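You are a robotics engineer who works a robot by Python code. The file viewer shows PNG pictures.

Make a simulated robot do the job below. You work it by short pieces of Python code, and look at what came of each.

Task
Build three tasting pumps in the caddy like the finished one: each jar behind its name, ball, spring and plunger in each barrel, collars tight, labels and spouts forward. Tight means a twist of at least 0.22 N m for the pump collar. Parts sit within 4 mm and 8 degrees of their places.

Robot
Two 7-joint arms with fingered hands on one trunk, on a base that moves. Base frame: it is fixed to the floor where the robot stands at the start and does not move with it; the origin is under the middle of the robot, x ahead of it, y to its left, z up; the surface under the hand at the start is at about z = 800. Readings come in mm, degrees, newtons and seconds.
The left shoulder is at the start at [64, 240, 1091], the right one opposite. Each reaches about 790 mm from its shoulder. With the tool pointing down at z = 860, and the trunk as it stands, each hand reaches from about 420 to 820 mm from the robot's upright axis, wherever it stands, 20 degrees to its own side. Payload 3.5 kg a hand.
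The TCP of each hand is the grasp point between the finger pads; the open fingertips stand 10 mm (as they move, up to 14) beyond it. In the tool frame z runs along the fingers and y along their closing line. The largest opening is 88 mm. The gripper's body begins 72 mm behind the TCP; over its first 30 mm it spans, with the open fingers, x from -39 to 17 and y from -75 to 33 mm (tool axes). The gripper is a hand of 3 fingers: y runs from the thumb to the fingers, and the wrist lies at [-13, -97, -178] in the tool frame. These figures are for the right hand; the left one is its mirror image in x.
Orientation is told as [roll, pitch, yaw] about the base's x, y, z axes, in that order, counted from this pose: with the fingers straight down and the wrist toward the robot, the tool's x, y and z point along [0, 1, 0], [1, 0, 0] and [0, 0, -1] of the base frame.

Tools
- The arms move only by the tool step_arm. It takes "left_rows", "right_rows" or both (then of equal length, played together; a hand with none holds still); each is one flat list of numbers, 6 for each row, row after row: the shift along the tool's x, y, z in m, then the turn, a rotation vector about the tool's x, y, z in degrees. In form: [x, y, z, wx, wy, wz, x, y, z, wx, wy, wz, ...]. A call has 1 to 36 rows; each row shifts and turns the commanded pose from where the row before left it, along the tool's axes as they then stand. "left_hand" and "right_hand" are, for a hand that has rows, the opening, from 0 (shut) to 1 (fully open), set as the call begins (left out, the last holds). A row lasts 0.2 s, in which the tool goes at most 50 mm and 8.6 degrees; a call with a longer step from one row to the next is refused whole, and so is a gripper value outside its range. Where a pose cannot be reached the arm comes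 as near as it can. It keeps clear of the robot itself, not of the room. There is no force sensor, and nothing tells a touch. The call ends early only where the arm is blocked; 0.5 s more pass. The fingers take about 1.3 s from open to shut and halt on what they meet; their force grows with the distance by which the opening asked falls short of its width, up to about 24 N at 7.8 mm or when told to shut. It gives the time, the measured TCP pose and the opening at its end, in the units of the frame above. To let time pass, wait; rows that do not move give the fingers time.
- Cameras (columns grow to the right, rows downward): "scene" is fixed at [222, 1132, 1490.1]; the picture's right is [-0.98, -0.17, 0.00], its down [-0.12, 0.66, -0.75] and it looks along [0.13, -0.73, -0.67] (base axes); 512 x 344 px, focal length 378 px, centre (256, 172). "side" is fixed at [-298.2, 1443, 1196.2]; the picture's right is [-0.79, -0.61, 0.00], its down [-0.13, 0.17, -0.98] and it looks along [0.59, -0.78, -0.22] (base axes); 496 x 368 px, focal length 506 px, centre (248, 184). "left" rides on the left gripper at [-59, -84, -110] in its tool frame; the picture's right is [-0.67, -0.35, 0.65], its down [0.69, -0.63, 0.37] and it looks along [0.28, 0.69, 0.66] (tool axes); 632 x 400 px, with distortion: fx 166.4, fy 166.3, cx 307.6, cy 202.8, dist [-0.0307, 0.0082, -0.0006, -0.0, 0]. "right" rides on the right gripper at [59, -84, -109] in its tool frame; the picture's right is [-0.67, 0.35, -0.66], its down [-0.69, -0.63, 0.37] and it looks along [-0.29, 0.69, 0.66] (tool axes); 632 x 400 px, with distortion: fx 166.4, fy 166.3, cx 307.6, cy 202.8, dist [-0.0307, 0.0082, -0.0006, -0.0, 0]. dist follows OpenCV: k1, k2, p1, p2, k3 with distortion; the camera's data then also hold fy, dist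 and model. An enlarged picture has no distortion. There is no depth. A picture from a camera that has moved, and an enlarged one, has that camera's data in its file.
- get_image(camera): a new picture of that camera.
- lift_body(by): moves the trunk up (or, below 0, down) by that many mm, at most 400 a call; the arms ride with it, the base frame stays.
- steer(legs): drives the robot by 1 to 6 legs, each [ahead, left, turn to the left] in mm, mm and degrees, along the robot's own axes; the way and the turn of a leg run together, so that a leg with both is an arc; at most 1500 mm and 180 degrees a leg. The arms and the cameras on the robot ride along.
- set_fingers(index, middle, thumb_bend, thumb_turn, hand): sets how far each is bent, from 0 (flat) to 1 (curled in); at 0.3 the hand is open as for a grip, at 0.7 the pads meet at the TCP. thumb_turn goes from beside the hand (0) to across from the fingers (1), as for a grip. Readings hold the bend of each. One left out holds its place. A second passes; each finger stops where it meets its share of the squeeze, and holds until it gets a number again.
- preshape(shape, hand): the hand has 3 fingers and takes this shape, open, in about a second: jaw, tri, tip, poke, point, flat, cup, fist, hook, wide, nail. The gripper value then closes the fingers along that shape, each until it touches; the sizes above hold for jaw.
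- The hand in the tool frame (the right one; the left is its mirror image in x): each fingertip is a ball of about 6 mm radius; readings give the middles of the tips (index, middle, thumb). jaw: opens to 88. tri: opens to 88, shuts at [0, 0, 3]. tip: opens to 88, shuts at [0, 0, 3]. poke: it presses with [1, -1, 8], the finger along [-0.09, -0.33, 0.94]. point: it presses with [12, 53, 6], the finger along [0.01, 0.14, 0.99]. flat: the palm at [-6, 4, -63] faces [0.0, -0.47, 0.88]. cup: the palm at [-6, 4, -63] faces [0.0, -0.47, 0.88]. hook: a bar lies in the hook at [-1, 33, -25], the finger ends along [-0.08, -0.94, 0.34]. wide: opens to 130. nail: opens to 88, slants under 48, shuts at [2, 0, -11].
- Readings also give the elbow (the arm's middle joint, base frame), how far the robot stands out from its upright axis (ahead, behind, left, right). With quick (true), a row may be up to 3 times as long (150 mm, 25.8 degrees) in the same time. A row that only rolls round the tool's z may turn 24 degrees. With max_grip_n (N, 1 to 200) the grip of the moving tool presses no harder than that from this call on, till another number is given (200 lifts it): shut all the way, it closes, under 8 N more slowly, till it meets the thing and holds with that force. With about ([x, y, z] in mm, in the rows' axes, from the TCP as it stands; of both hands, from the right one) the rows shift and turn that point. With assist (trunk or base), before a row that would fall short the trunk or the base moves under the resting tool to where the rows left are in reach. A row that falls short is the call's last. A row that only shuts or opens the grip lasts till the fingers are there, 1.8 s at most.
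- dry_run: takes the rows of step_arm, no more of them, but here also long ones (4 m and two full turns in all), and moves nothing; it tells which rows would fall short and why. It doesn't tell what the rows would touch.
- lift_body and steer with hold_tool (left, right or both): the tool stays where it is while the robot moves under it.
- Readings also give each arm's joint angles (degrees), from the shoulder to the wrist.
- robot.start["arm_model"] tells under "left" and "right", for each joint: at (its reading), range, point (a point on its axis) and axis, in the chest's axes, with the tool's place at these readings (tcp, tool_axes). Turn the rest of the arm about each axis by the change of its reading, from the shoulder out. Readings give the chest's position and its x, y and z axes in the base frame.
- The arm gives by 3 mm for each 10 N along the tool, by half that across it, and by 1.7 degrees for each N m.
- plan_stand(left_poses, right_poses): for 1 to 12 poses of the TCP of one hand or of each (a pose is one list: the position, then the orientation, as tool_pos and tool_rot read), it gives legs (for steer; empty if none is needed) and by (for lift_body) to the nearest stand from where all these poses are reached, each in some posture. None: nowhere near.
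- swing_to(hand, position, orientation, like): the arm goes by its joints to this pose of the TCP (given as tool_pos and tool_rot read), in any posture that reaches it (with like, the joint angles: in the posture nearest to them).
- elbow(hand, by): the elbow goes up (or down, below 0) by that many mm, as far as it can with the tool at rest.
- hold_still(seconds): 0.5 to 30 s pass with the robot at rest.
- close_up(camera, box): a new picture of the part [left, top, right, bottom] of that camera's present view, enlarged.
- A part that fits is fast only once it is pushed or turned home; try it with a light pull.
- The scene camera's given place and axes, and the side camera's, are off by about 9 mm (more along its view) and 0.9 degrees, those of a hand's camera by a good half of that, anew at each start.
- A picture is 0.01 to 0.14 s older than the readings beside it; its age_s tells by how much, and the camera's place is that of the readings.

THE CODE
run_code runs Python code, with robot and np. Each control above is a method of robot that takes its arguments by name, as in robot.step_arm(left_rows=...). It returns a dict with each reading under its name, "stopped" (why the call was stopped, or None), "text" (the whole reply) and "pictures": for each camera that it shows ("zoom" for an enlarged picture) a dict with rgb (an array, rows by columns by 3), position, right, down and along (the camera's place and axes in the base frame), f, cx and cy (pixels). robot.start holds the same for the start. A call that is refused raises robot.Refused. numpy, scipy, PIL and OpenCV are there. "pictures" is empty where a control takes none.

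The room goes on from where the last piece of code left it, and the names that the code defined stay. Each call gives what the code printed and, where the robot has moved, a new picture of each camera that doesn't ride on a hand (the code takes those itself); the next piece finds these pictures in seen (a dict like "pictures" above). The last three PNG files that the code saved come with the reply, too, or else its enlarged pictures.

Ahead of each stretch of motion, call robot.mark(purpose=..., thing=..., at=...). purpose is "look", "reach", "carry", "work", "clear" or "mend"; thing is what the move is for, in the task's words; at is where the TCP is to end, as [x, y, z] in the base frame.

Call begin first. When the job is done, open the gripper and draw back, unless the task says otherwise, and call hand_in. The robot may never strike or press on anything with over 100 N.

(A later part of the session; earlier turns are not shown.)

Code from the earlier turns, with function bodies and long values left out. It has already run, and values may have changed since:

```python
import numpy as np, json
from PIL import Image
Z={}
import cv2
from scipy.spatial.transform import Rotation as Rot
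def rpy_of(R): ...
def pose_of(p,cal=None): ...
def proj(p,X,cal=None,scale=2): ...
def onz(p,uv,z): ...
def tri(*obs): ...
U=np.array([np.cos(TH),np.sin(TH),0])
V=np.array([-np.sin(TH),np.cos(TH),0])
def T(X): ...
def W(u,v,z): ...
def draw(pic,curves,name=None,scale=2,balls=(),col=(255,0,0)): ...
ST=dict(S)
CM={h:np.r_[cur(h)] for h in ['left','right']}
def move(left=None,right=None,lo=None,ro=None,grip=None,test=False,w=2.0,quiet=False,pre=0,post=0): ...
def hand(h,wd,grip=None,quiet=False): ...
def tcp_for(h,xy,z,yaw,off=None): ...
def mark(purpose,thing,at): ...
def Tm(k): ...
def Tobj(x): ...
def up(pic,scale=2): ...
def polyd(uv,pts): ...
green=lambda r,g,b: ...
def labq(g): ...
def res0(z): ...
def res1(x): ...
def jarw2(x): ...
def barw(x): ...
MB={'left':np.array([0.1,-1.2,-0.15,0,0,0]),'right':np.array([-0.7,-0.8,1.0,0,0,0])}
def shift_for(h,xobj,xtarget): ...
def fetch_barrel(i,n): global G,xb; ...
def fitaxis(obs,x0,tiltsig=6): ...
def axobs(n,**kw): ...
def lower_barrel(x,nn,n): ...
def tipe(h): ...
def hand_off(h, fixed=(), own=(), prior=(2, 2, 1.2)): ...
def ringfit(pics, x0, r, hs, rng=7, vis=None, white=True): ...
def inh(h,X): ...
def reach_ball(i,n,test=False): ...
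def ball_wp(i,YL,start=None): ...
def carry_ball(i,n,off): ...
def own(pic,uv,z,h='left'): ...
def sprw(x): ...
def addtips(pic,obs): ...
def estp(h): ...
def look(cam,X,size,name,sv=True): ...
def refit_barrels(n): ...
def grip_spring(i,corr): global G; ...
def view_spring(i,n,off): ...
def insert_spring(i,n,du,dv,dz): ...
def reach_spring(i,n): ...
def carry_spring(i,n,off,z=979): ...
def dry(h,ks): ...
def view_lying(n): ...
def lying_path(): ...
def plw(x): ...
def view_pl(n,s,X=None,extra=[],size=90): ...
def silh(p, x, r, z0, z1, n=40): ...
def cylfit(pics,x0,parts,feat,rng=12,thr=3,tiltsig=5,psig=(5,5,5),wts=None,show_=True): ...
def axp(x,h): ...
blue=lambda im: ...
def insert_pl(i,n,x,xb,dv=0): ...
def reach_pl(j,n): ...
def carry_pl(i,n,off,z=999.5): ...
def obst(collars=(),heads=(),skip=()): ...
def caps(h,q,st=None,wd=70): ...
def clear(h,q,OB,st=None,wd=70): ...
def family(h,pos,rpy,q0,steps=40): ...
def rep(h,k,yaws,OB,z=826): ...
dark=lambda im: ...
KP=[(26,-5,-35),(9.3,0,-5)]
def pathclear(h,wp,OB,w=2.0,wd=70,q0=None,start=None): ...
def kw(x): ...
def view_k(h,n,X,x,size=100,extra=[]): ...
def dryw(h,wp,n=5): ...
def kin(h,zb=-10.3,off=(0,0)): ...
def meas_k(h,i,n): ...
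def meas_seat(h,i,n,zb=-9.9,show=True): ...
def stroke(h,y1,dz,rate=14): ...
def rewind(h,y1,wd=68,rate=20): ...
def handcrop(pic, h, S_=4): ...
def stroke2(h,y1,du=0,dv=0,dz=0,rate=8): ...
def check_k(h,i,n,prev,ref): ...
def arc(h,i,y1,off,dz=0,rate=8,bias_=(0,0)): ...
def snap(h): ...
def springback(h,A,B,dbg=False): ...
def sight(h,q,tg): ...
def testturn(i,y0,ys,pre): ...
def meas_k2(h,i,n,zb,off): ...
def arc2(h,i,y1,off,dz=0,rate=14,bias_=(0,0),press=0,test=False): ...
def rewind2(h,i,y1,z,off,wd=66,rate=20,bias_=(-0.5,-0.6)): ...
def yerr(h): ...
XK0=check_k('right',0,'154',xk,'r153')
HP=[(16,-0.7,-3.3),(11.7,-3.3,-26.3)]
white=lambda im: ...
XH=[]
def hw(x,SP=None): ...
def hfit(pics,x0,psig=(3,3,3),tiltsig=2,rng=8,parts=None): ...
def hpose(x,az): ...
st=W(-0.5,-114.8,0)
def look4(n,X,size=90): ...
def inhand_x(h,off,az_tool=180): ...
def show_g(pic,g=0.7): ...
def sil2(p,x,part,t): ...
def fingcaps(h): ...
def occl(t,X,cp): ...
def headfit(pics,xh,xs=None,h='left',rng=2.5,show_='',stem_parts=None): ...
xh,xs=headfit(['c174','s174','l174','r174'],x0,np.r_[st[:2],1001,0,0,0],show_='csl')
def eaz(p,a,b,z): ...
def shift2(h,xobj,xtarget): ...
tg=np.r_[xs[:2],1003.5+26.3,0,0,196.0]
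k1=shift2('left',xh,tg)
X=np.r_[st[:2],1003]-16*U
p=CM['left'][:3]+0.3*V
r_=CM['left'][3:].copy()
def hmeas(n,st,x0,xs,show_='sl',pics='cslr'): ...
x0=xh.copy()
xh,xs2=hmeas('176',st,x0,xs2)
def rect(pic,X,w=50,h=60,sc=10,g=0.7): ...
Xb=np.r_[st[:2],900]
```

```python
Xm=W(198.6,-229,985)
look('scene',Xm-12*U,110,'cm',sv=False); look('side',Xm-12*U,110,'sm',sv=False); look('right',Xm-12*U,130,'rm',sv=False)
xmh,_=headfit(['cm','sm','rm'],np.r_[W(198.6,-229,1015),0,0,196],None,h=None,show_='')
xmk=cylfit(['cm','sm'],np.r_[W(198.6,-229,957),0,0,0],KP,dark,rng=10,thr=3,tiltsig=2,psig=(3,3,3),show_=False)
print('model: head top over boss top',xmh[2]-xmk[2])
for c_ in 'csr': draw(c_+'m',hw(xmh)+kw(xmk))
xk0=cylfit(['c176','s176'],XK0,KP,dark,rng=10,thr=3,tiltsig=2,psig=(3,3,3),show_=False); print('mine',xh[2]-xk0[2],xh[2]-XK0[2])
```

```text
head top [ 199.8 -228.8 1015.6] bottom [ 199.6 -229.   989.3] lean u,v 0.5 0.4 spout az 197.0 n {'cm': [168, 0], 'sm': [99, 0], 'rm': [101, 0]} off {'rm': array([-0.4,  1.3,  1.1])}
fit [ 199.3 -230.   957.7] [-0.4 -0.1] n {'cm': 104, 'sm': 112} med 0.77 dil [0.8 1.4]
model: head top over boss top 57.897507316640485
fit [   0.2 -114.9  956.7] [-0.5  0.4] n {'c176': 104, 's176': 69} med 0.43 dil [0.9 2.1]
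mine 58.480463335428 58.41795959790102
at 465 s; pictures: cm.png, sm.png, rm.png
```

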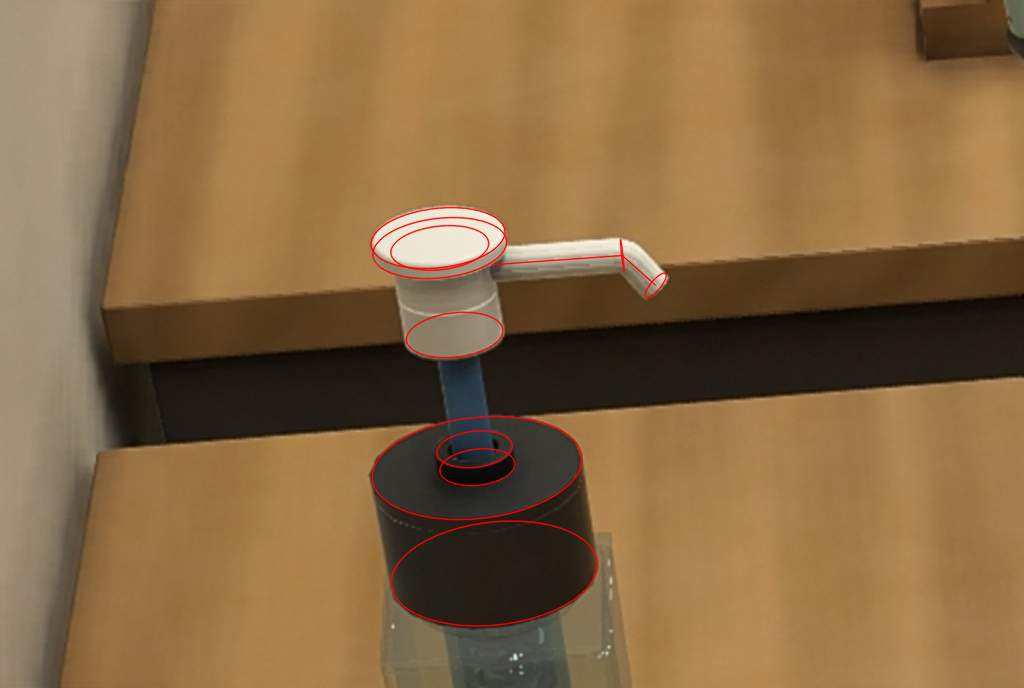

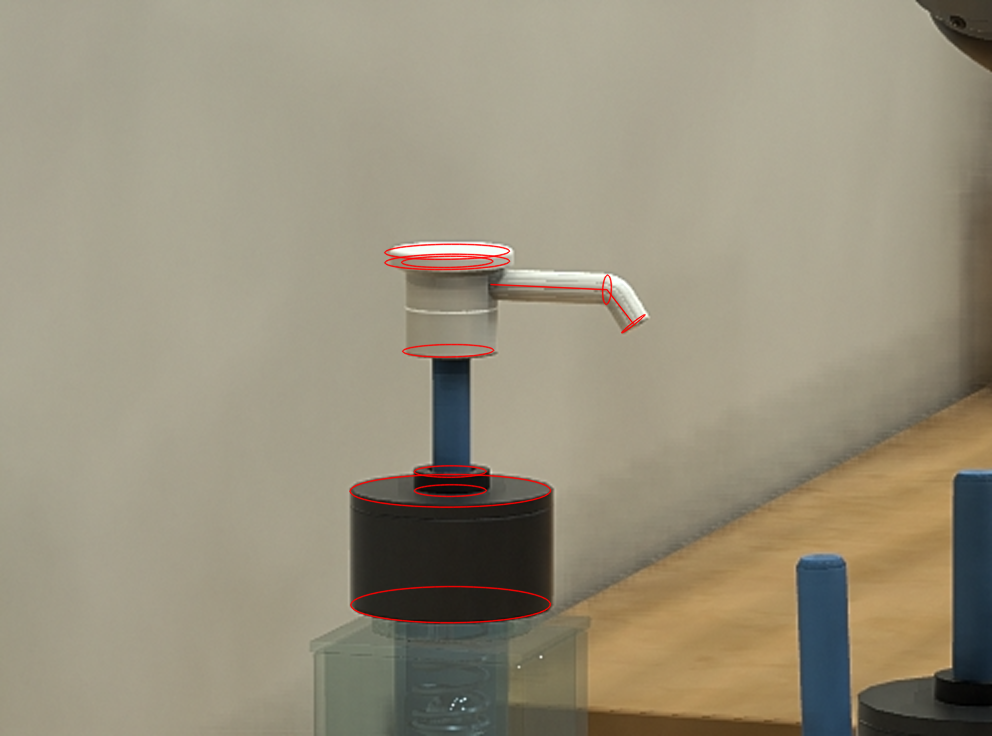

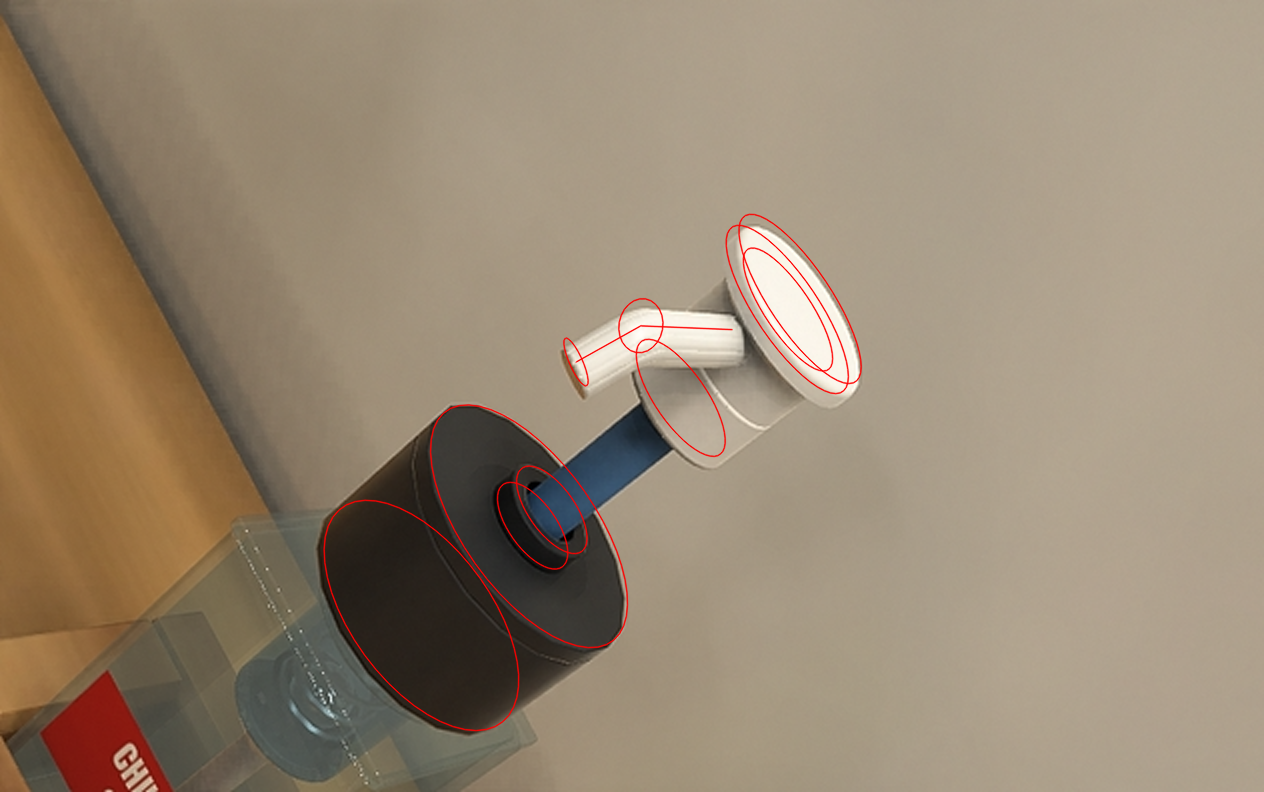

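```python
def turn_about(h,xh,daz,dz=0,dxy=(0,0)):
    M=np.eye(4); R=Rot.from_euler('z',daz,degrees=True).as_matrix(); M[:3,:3]=R; M[:3,3]=xh[:3]-R@xh[:3]+dxy[0]*U+dxy[1]*V+[0,0,dz]
    M=M@Tm(CM[h]); k=np.r_[M[:3,3],rpy_of(M[:3,:3])]; k[5]=CM[h][5]+(k[5]-CM[h][5]+180)%360-180; return k
k1=turn_about('left',xh,-6,0,(0,0.5))
move(left=[(k1[:3],k1[3:],3,4),(k1[:3]-[0,0,4.5],k1[3:],2.5)],w=1.3)
x0=xh.copy(); x0[5]-=5
xh,xs2=hmeas('177',st,x0,xs2)
```

```text
left t 466.2 stop None pos [382.5 235.3 995.1] T [  -4.2 -115.6  995.1] rot [ -1.2  -1.6 -76.4] err [ 0.3 -2.8  5.   0.2 -0.3  0.1] w 15.4 tips [[-5.8, 8.9, 2.3], [10.3, 13.0, 2.2], [-1.2, -12.6, 2.0]] q [108.  42. -75.  98. 137. -65. -10.] elb [ 182.  555. 1166.]
head top [   0.6 -116.2 1014.9] bottom [   1.  -115.4  988.6] lean u,v -0.9 -1.8 spout az 197.4 n {'c177': [72, 29], 's177': [122, 36], 'l177': [88, 7], 'r177': [48, 30]} off {'l177': array([ 0.1, -1.3,  0.9]), 'r177': array([ 0.9, -0.3, -0.6])}
stem top [   1. -117. 1001.] lean u,v 0.9 -2.0
in hand [  3.5   1.6 -21.5]
at 466 s; pictures: scene, side, s177.png, l177.png
```

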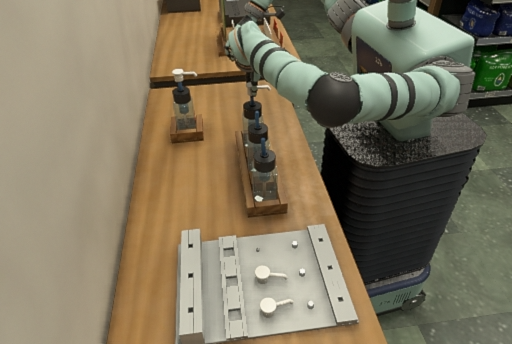

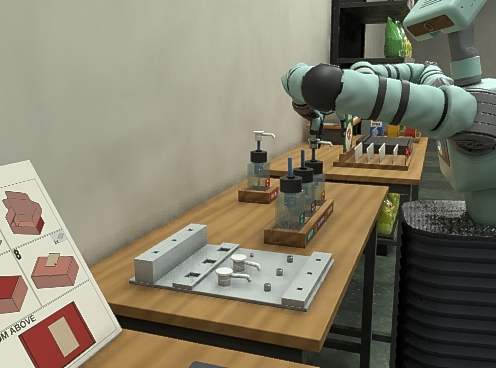

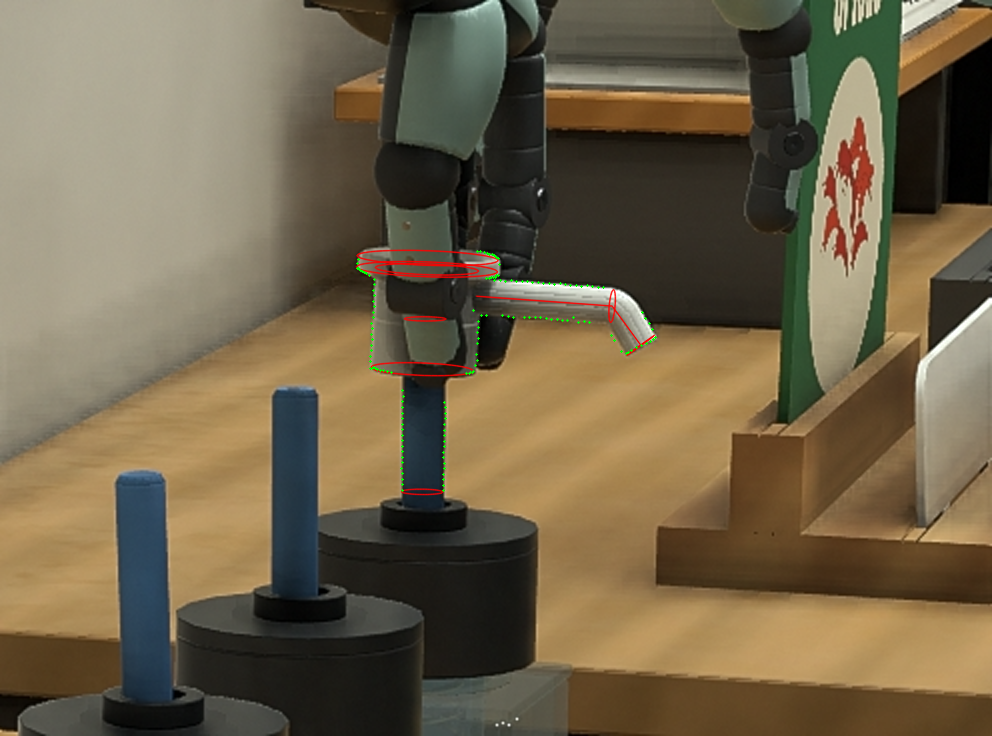

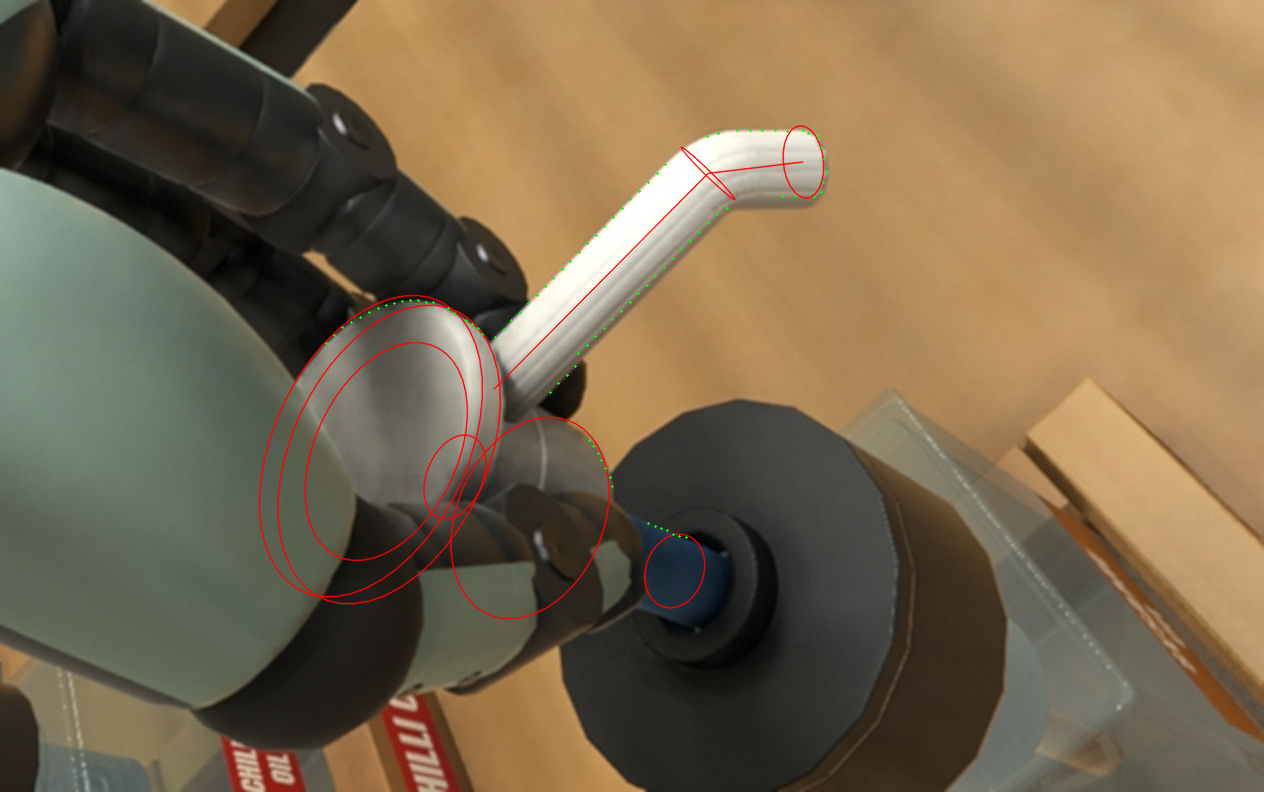

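```python
p=CM['left'][:3].copy(); r_=CM['left'][3:].copy()
move(left=[(p+[0,0,19]+0.3*V,r_,4)],w=1.3)
x0=xh.copy(); x0[2]+=12
xh,xs2=hmeas('178',st,x0,xs2)
xk0=cylfit(['c178','s178'],XK0,KP,dark,rng=14,thr=3,tiltsig=2,psig=(3,3,5),show_=False); print('collar rise',xk0[2]-XK0[2],'head over boss',xh[2]-xk0[2])
```

```text
left t 468.1 stop None pos [ 383.1  236.9 1005.8] T [  -3.2 -114.3 1005.8] rot [ -1.3  -1.4 -76.5] err [ 0.9 -1.5 -3.3  0.1 -0.1 -0. ] w 15.7 tips [[-5.8, 8.9, 2.3], [8.3, 15.0, 3.6], [-1.2, -12.6, 2.0]] q [109.  42. -74.  98. 138. -66.  -9.] elb [ 181.  555. 1170.]
head top [   2.  -114.8 1024.1] bottom [   1.4 -114.9  997.9] lean u,v 1.3 0.0 spout az 194.6 n {'c178': [72, 48], 's178': [148, 57], 'l178': [87, 30], 'r178': [5, 50]} off {'l178': array([-0.6, -1.3, -0. ]), 'r178': array([ 1.8, -0.6, -0.8])}
stem top [   1.6 -115.6 1001. ] lean u,v 1.1 -1.6
in hand [  4.4   1.5 -17.5]
fit [   1.4 -114.7  957.1] [-0.3  0.9] n {'c178': 85, 's178': 68} med 0.31 dil [0.8 2. ]
collar rise 0.2911543096663536 head over boss 67.04427534618515
at 468 s; pictures: scene, side, s178.png, l178.png
```

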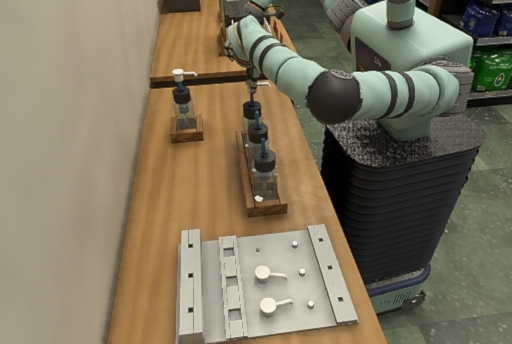

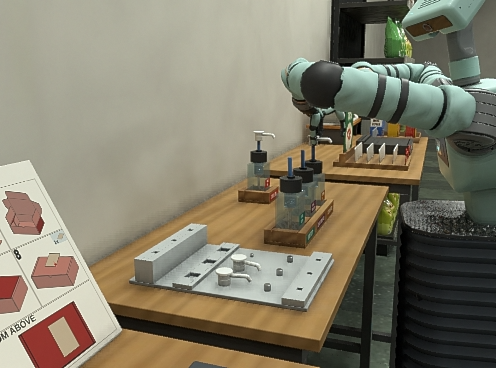

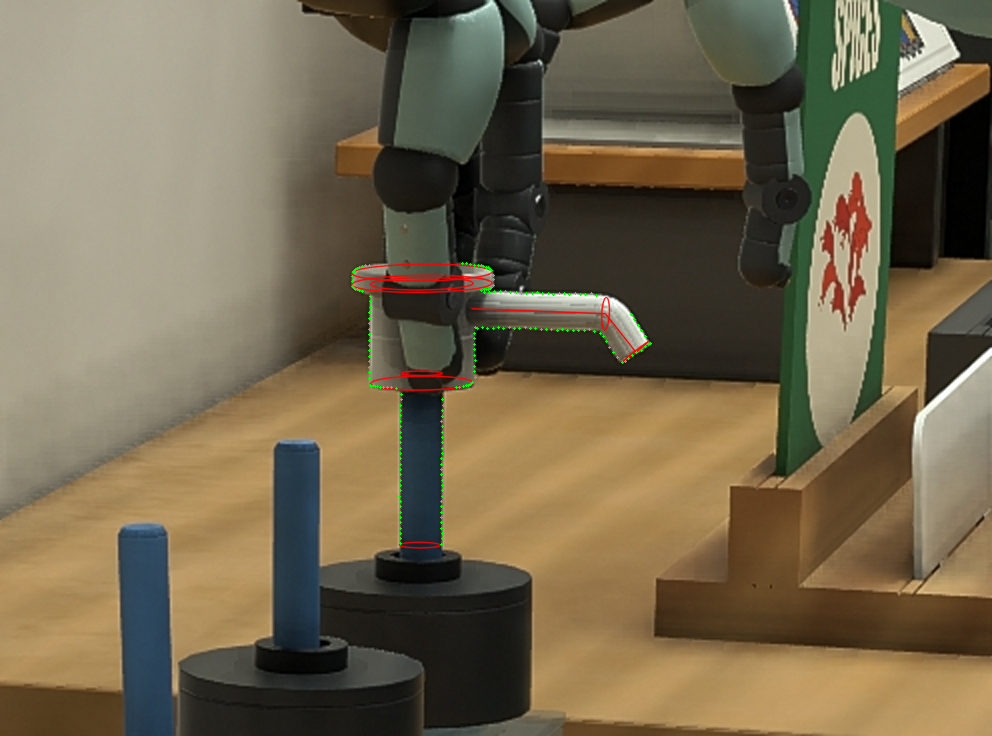

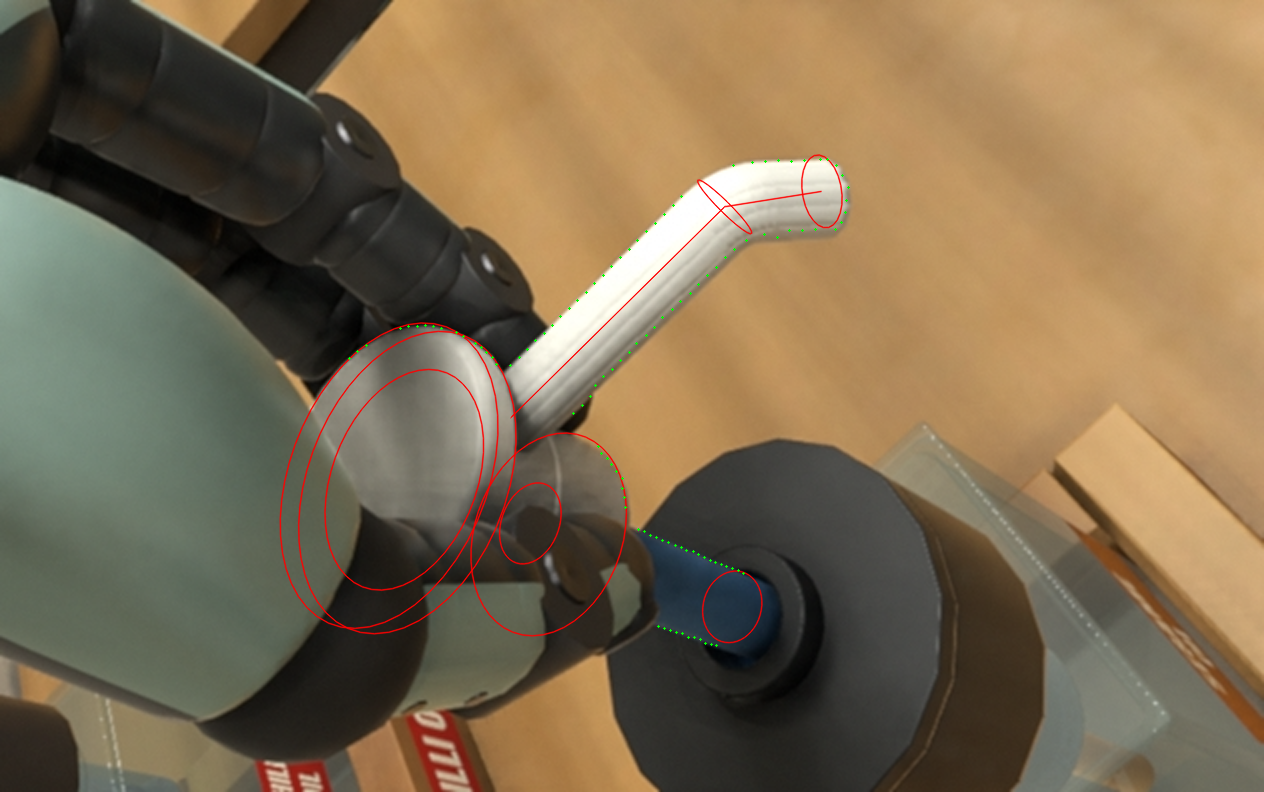

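```python
p=CM['left'][:3].copy()
move(left=[(p+[0,0,3.5]-0.8*U,r_,2)],w=1.2)
x0=xh.copy(); x0[2]+=3
xh,xs2=hmeas('179',st,x0,xs2)
xk0=cylfit(['c179','s179'],xk0,KP,dark,rng=14,thr=3,tiltsig=2,psig=(3,3,5),show_=False); print('collar rise',xk0[2]-XK0[2],'head over boss',xh[2]-xk0[2])
```

```text
left t 469.0 stop None pos [ 380.9  237.3 1010.4] T [  -5.2 -113.3 1010.4] rot [ -1.3  -1.4 -76.5] err [-0.5 -0.9 -2.2  0.1 -0.1 -0. ] w 14.1 tips [[-4.8, 10.9, 3.2], [10.6, 13.5, 3.8], [-1.2, -12.6, 2.0]] q [109.  43. -74.  98. 139. -67.  -9.] elb [ 181.  554. 1175.]
head top [   2.  -114.2 1027.1] bottom [   1.4 -114.4 1000.8] lean u,v 1.4 0.3 spout az 197.4 n {'c179': [75, 53], 's179': [152, 60], 'l179': [88, 19], 'r179': [3, 54]} off {'l179': array([ 0.1, -0.3, -0.4]), 'r179': array([ 1.9, -0.4, -0.2])}
stem top [   1.6 -114.8 1001. ] lean u,v 1.2 -1.1
in hand [  5.7   1.  -16.1]
fit [   1.5 -114.5  960. ] [-0.3  1.2] n {'c179': 88, 's179': 69} med 0.3 dil [0.9 2.2]
collar rise 3.1616240195738783 head over boss 67.0917531926516
at 469 s; pictures: scene, side, s179.png, l179.png
```

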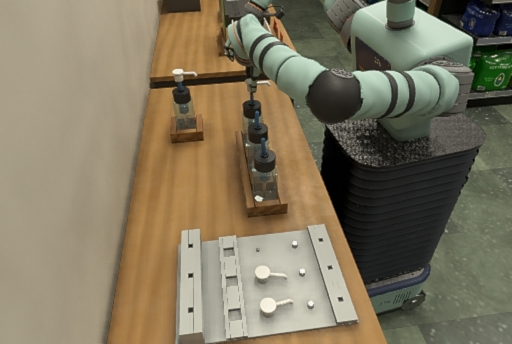

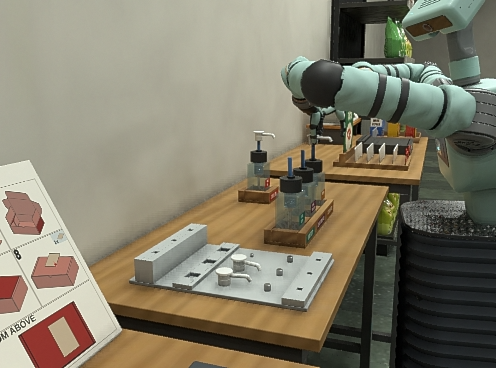

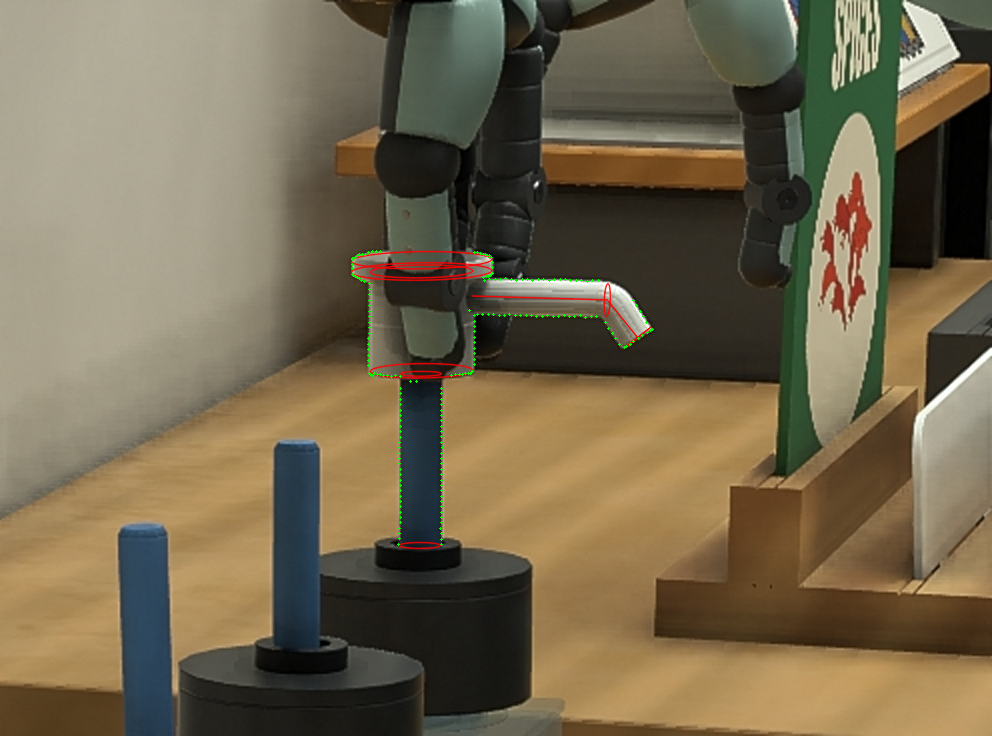

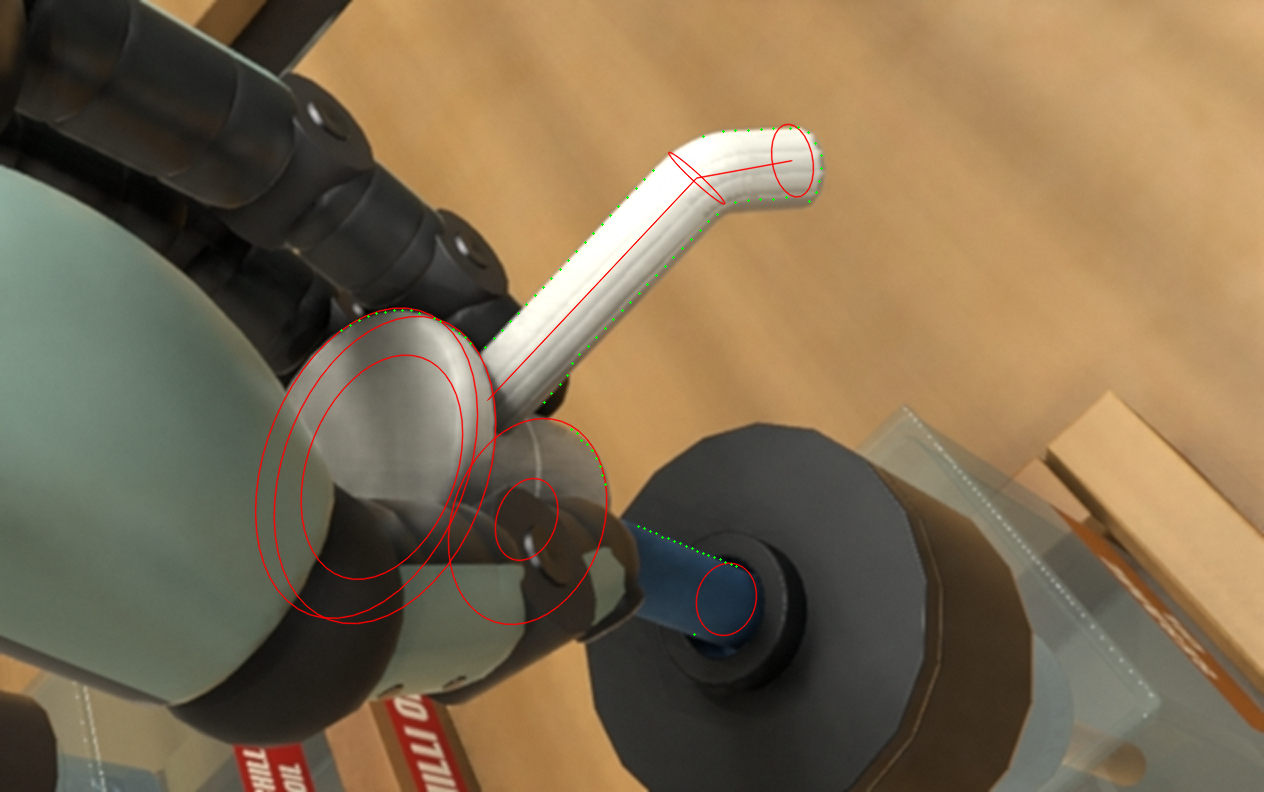

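```python
k1=turn_about('left',xh,-1.2,-15.5,(-0.8,-0.3))
move(left=[(k1[:3],k1[3:],4)],w=1.3)
x0=xh.copy(); x0[2]=1015
xh,xs2=hmeas('180',st,x0,xs2)
xk0=cylfit(['c180','s180'],XK0,KP,dark,rng=14,thr=3,tiltsig=2,psig=(3,3,5),show_=False); print('collar rise',xk0[2]-XK0[2],'head over boss',xh[2]-xk0[2])
```

```text
left t 470.8 stop None pos [379.9 237.1 998.9] T [  -6.2 -113.2  998.9] rot [ -1.4  -1.4 -77.6] err [-0.8 -0.7  1.8 -0.  -0.1  0.1] w 14.2 tips [[-4.8, 8.6, 3.0], [11.3, 14.0, 3.3], [-1.2, -12.6, 2.0]] q [107.  42. -74.  98. 138. -66. -10.] elb [ 183.  555. 1164.]
head top [   1.4 -114.6 1015.4] bottom [   0.3 -114.6  989.1] lean u,v 2.4 -0.1 spout az 196.9 n {'c180': [79, 34], 's180': [145, 40], 'l180': [85, 11], 'r180': [15, 34]} off {'l180': array([ 0.3, -0.1,  0. ]), 'r180': array([ 1.7, -0.1,  0.3])}
stem top [   0.8 -115.  1001. ] lean u,v 2.2 -1.7
in hand [  6.3   0.8 -17.7]
fit [  -0.9 -114.   956.8] [-0.4  0.2] n {'c180': 105, 's180': 71} med 0.33 dil [1.1 2.1]
collar rise -0.04496028997925805 head over boss 58.62612245550304
at 471 s; pictures: scene, side, s180.png, l180.png
```

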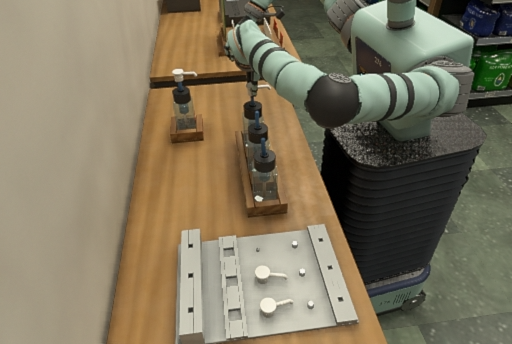

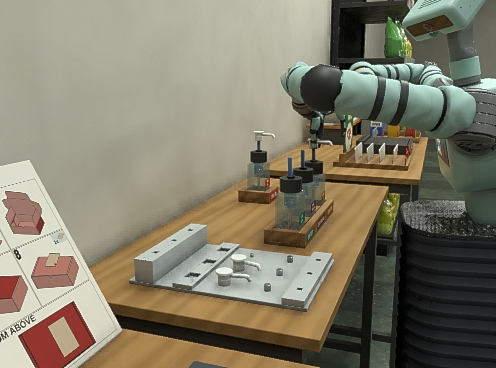

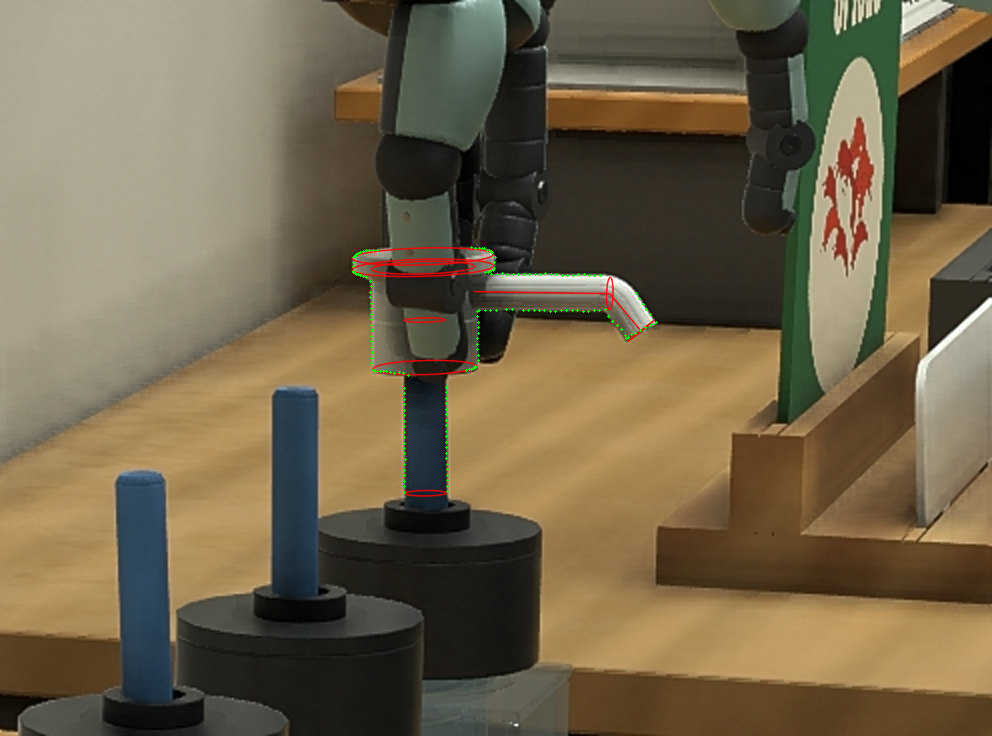

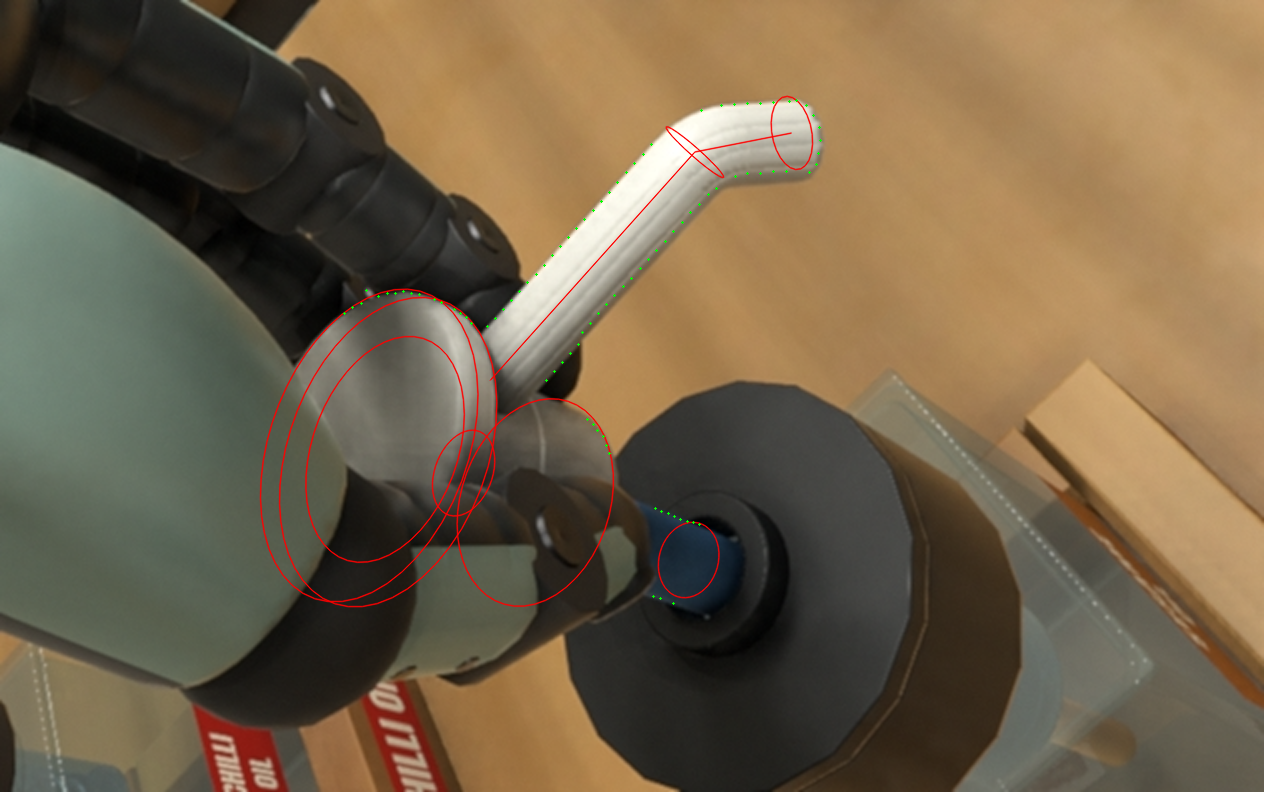

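```python
mark('clear','head of the sesame oil pump',CM['left'][:3]+[0,0,50])
hand('left',46)
xh,xs2=hmeas('181',st,xh,xs2)
HF={0:xh.copy()}
```

```text
left t 472.3 stop None pos [380.8 238.2 995.3] T [  -5.  -112.4  995.3] rot [ -1.5  -1.2 -77.6] err [ 0.1  0.4 -1.8 -0.1  0.1  0.1] w 44.7 tips [[-5.7, 29.6, 3.2], [9.9, 29.0, 3.9], [-0.2, -29.3, 2.0]] q [107.  42. -74.  98. 138. -66. -10.] elb [ 182.  556. 1165.]
head top [   0.6 -113.3 1015.4] bottom [  -0.4 -113.7  989.2] lean u,v 2.2 0.8 spout az 196.6 n {'c181': [71, 23], 's181': [104, 36], 'l181': [100, 18], 'r181': [32, 0]} off {'l181': array([ 0.1, -0.6, -0.1]), 'r181': array([ 0.9, -0.3, -0.2])}
stem top [   0.2 -114.5 1001. ] lean u,v 1.9 -1.7
in hand [  4.6   0.3 -19.8]
at 472 s; pictures: scene, side, s181.png, l181.png
```

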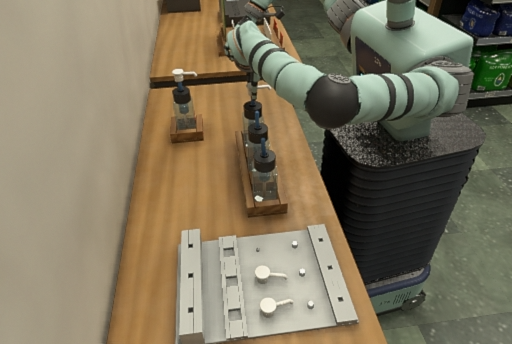

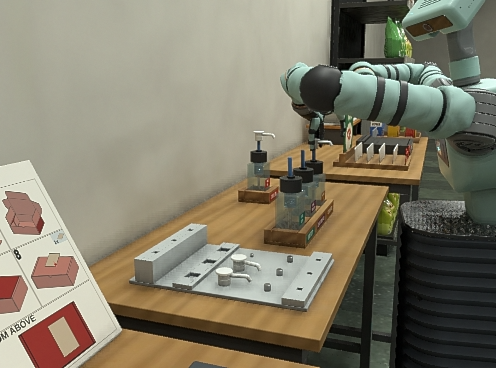

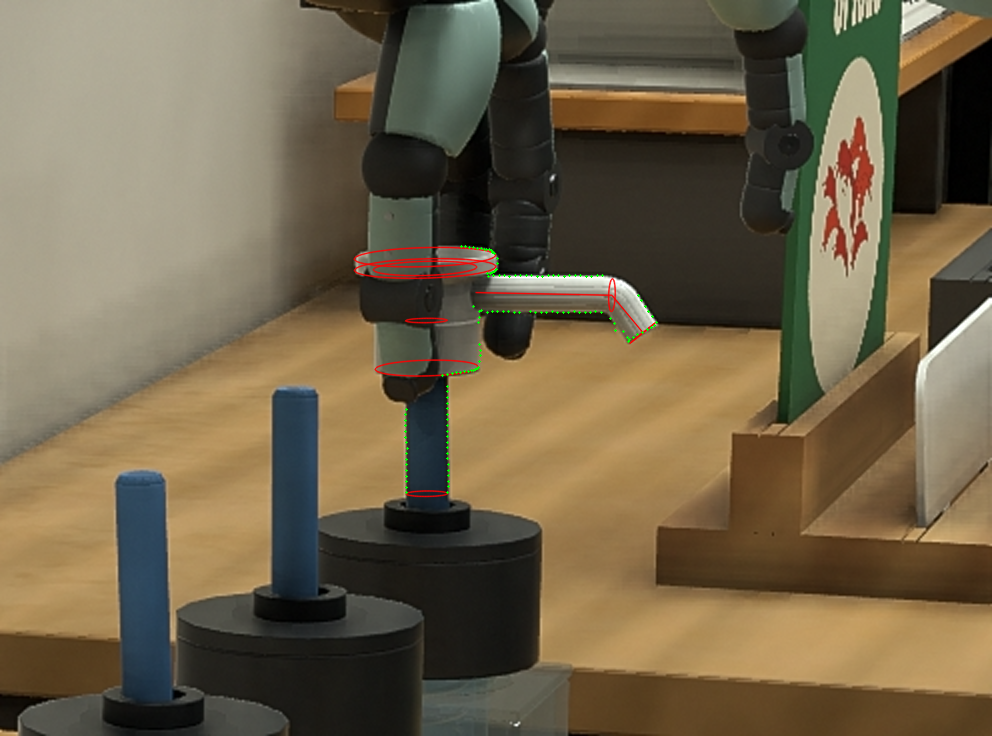

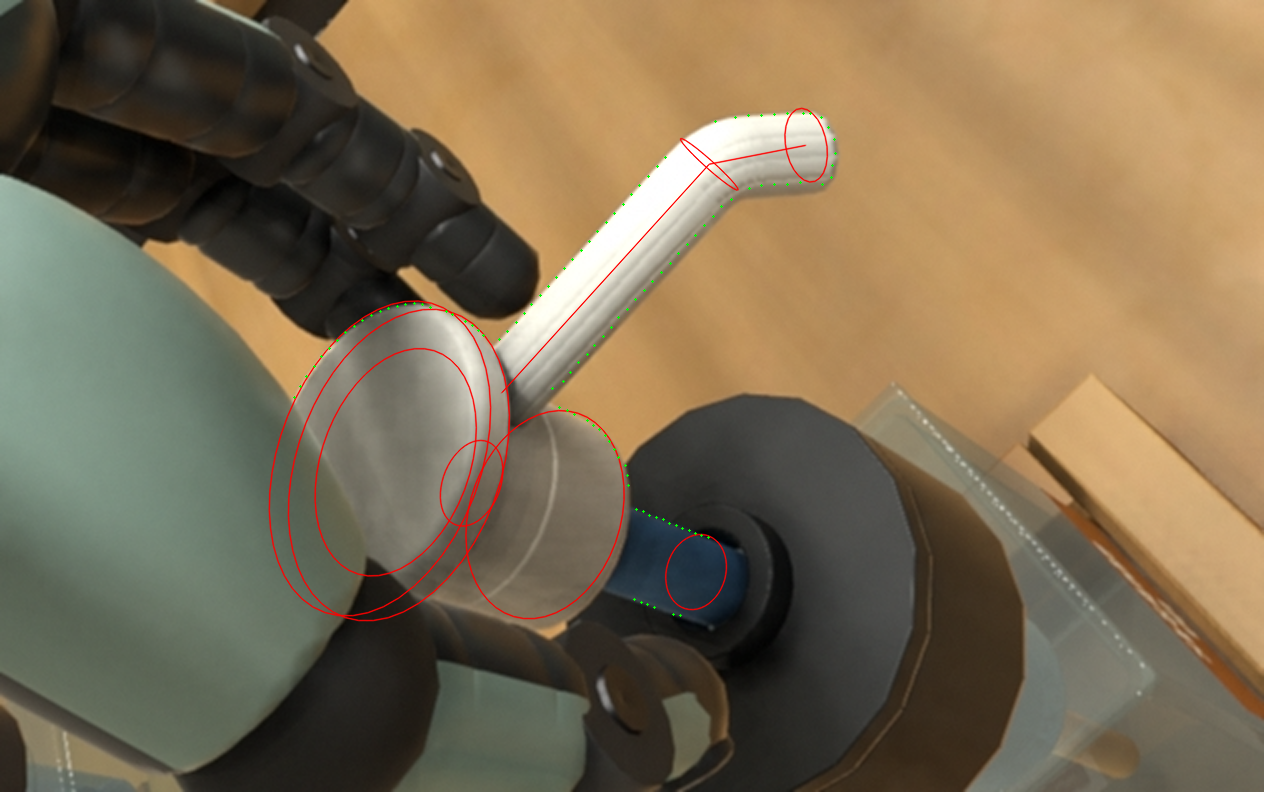

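```python
p=dict(robot.get_image(camera='side')['pictures']['side']); p['cam']='side'; Z['sfull']=p
A=onz('sfull',(242,660),801); print('board foot',T(A))
print(tri(('sfull',(60,320)),('r161',(1158,113)))[1],T(tri(('sfull',(60,320)),('r161',(1158,113)))[0]))
print(T(tri(('sfull',(242,660)),('r161',(757,127)))[0]))
i=1; y=-80; pg=tcp_for('left',XH[i][:2],823.2,y,off=[0.4,0,0])-np.r_[MB['left'][:2],0]-0.3*U+0.5*V
OBh=obst(collars=(0,1,2),heads=(0,))
p=CM['left'][:3].copy()
wp=[(p+[0,0,52],-77.6,18),(W(5,100,1056),-77,42),(W(28,260,1030),-78,42),(pg+[0,0,110],y,36),(pg+[0,0,34],y,22)]
q,out=pathclear('left',wp,OBh,wd=46); print([o[0][0] for o in out]); move(left=wp,test=True)
print([(n,T(a).round(),T(b).round()) for n,a,b,r in caps('left',q,ST)[:5]])
```

```text
board foot [132.5 626.3 801. ]
[3.0, 3.0] [ 273.8  632.8 1062.1]
[126.7 632.3 803.6]
22 rows; least ((-1, 'fing', 'head0'), 1163, np.float64(0.0)) row 0 ; end ((146, 'fing', 'jar2'), 1007, np.float64(0.0))
[-1, -1, 7, 16, 22, 36, 43, 42, 43, 40, 37, 60, 89, 113, 122, 133, 143, 148, 146, 146, 146, 146]
22 rows; ['left hand would fall short: row 14 (row 14: joint 5 at its end (1 is at the shoulder); short by 23.0 mm and 1.0 degrees; another posture of the arm reaches the last pose; with assist the robot looks for a place from which the rows are in reach)', 'left fingertips at the last pose, as now bent (base frame): [[290.0, 665.0, 853.0], [304.0, 668.0, 852.0], [285.0, 723.0, 854.0]]']
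[('upper', array([-340.,  217., 1063.]), array([-214.,  379., 1007.])), ('elbow', array([-214.,  379., 1007.]), array([-214.,  379., 1007.])), ('fore1', array([-214.,  379., 1007.]), array([-126.,  418., 1007.])), ('fore2', array([-126.,  418., 1007.]), array([  64.,  447., 1035.])), ('wrist', array([  64.,  447., 1035.]), array([ 60., 414., 991.]))]
at 472 s; pictures: scene, side
```

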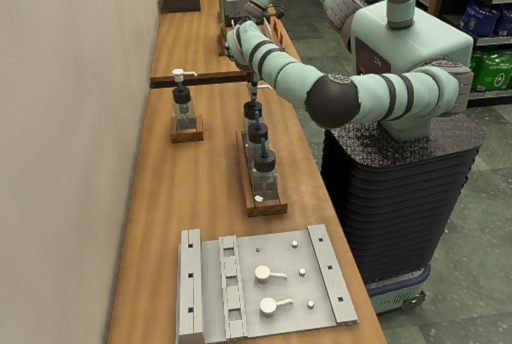

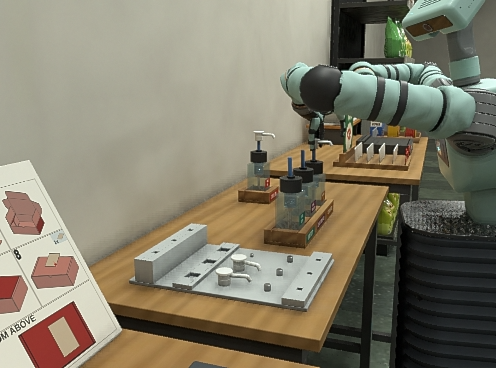

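```python
for y,ym in[(-80,-62),(-75,-60),(-70,-62),(-66,-62)]:
    pg=tcp_for('left',XH[i][:2],823.2,y,off=[0.4,0,0])-np.r_[MB['left'][:2],0]-0.3*U+0.5*V
    wp=[(p+[0,0,52],-77.6,18),(W(5,100,1056),-70,42),(W(28,250,1025),ym,42),(pg+[0,0,110],(y+ym)/2,36),(pg+[0,0,34],y,22),(pg,y,14)]
    q,out=pathclear('left',wp,OBh,wd=46); print(y,q.round()); move(left=wp,test=True)
```

```text
24 rows; least ((-1, 'fing', 'head0'), 1163, np.float64(0.0)) row 0 ; end ((146, 'fing', 'jar2'), 1001, np.float64(0.0))
-80 [  57.   58.  -28.   54.  146. -126.  -56.]
24 rows; ['every row is in reach', 'left fingertips at the last pose, as now bent (base frame): [[290.0, 665.0, 819.0], [305.0, 668.0, 818.0], [285.0, 723.0, 820.0]]']
24 rows; least ((-1, 'fing', 'head0'), 1163, np.float64(0.0)) row 0 ; end ((146, 'fing', 'jar2'), 1002, np.float64(0.0))
-75 [  55.   60.  -28.   57.  144. -120.  -55.]
24 rows; ['every row is in reach', 'left fingertips at the last pose, as now bent (base frame): [[292.0, 665.0, 819.0], [307.0, 669.0, 818.0], [282.0, 723.0, 820.0]]']
24 rows; least ((-1, 'fing', 'head0'), 1163, np.float64(0.0)) row 0 ; end ((147, 'fing', 'jar2'), 1002, np.float64(0.0))
-70 [  54.   62.  -28.   60.  143. -115.  -54.]
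24 rows; ['every row is in reach', 'left fingertips at the last pose, as now bent (base frame): [[295.0, 666.0, 819.0], [309.0, 671.0, 818.0], [280.0, 722.0, 820.0]]']
24 rows; least ((-1, 'fing', 'head0'), 1163, np.float64(0.0)) row 0 ; end ((147, 'fing', 'jar2'), 1003, np.float64(0.0))
-66 [  52.   63.  -28.   63.  142. -110.  -52.]
24 rows; ['every row is in reach', 'left fingertips at the last pose, as now bent (base frame): [[297.0, 666.0, 819.0], [311.0, 672.0, 818.0], [278.0, 721.0, 820.0]]']
at 472 s; pictures: scene, side
```

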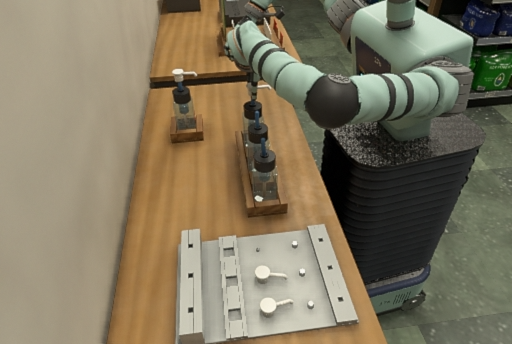

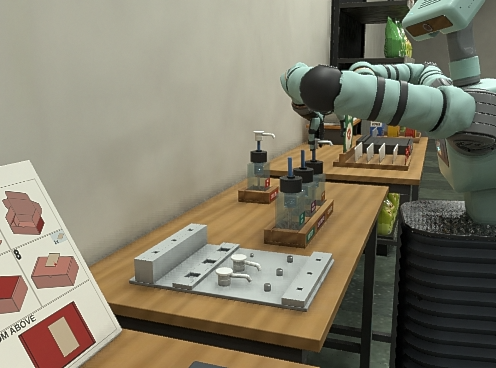

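```python
y,ym=-70,-60
pg=tcp_for('left',XH[i][:2],823.2,y,off=[0.4,0,0])-np.r_[MB['left'][:2],0]-0.3*U+0.5*V
wp=[(p+[0,0,52],-77.6,18),(W(5,100,1056),-68,42),(W(28,250,1025),ym,42),(pg+[0,0,110],(y+ym)/2,36),(pg+[0,0,34],y,22)]
mark('reach','pump head',pg)
move(left=wp,lo=46)
def pregrip(i,n):
    X=XH[i][:3]+[0,0,-8]
    look('side',X,90,'s'+n,sv=False); look('left',X-12*U,110,'l'+n,sv=False)
    x1=hfit(['l'+n],XH[i],psig=(4,4,0.05),tiltsig=0.05,parts=HP[:1]); a,b=inh('left',x1[:3]),inh('left',XH[i][:3]); print('in hand: hand camera',a.round(1),'fixed cameras',b.round(1))
    for c_ in 'sl': draw(c_+n,hw(XH[i]),balls=tipe('left'))
    return (a+b)/2
o=pregrip(1,'182')
```

```text
left t 477.7 stop None pos [289.6 693.2 857. ] T [ 39.6 349.5 857. ] rot [ -0.1  -0.1 -70.1] err [ 0.7 -2.2 -0.2 -0.1 -0.1 -0.1] w 44.7 tips [[-5.7, 29.6, 3.2], [9.9, 29.0, 3.9], [-0.2, -29.3, 2.0]] q [  66.   73.  -54.   65.  156. -102.  -60.] elb [   7.  668. 1066.]
fit [ 41.2 350.7 835.5] [-0. -0.] n {'l182': 25} med 0.13 dil [0.4]
in hand: hand camera [ 0.6 -0.4 21.5] fixed cameras [ 0.1 -0.2 21.5]
at 478 s; pictures: scene, side, s182.png, l182.png
```

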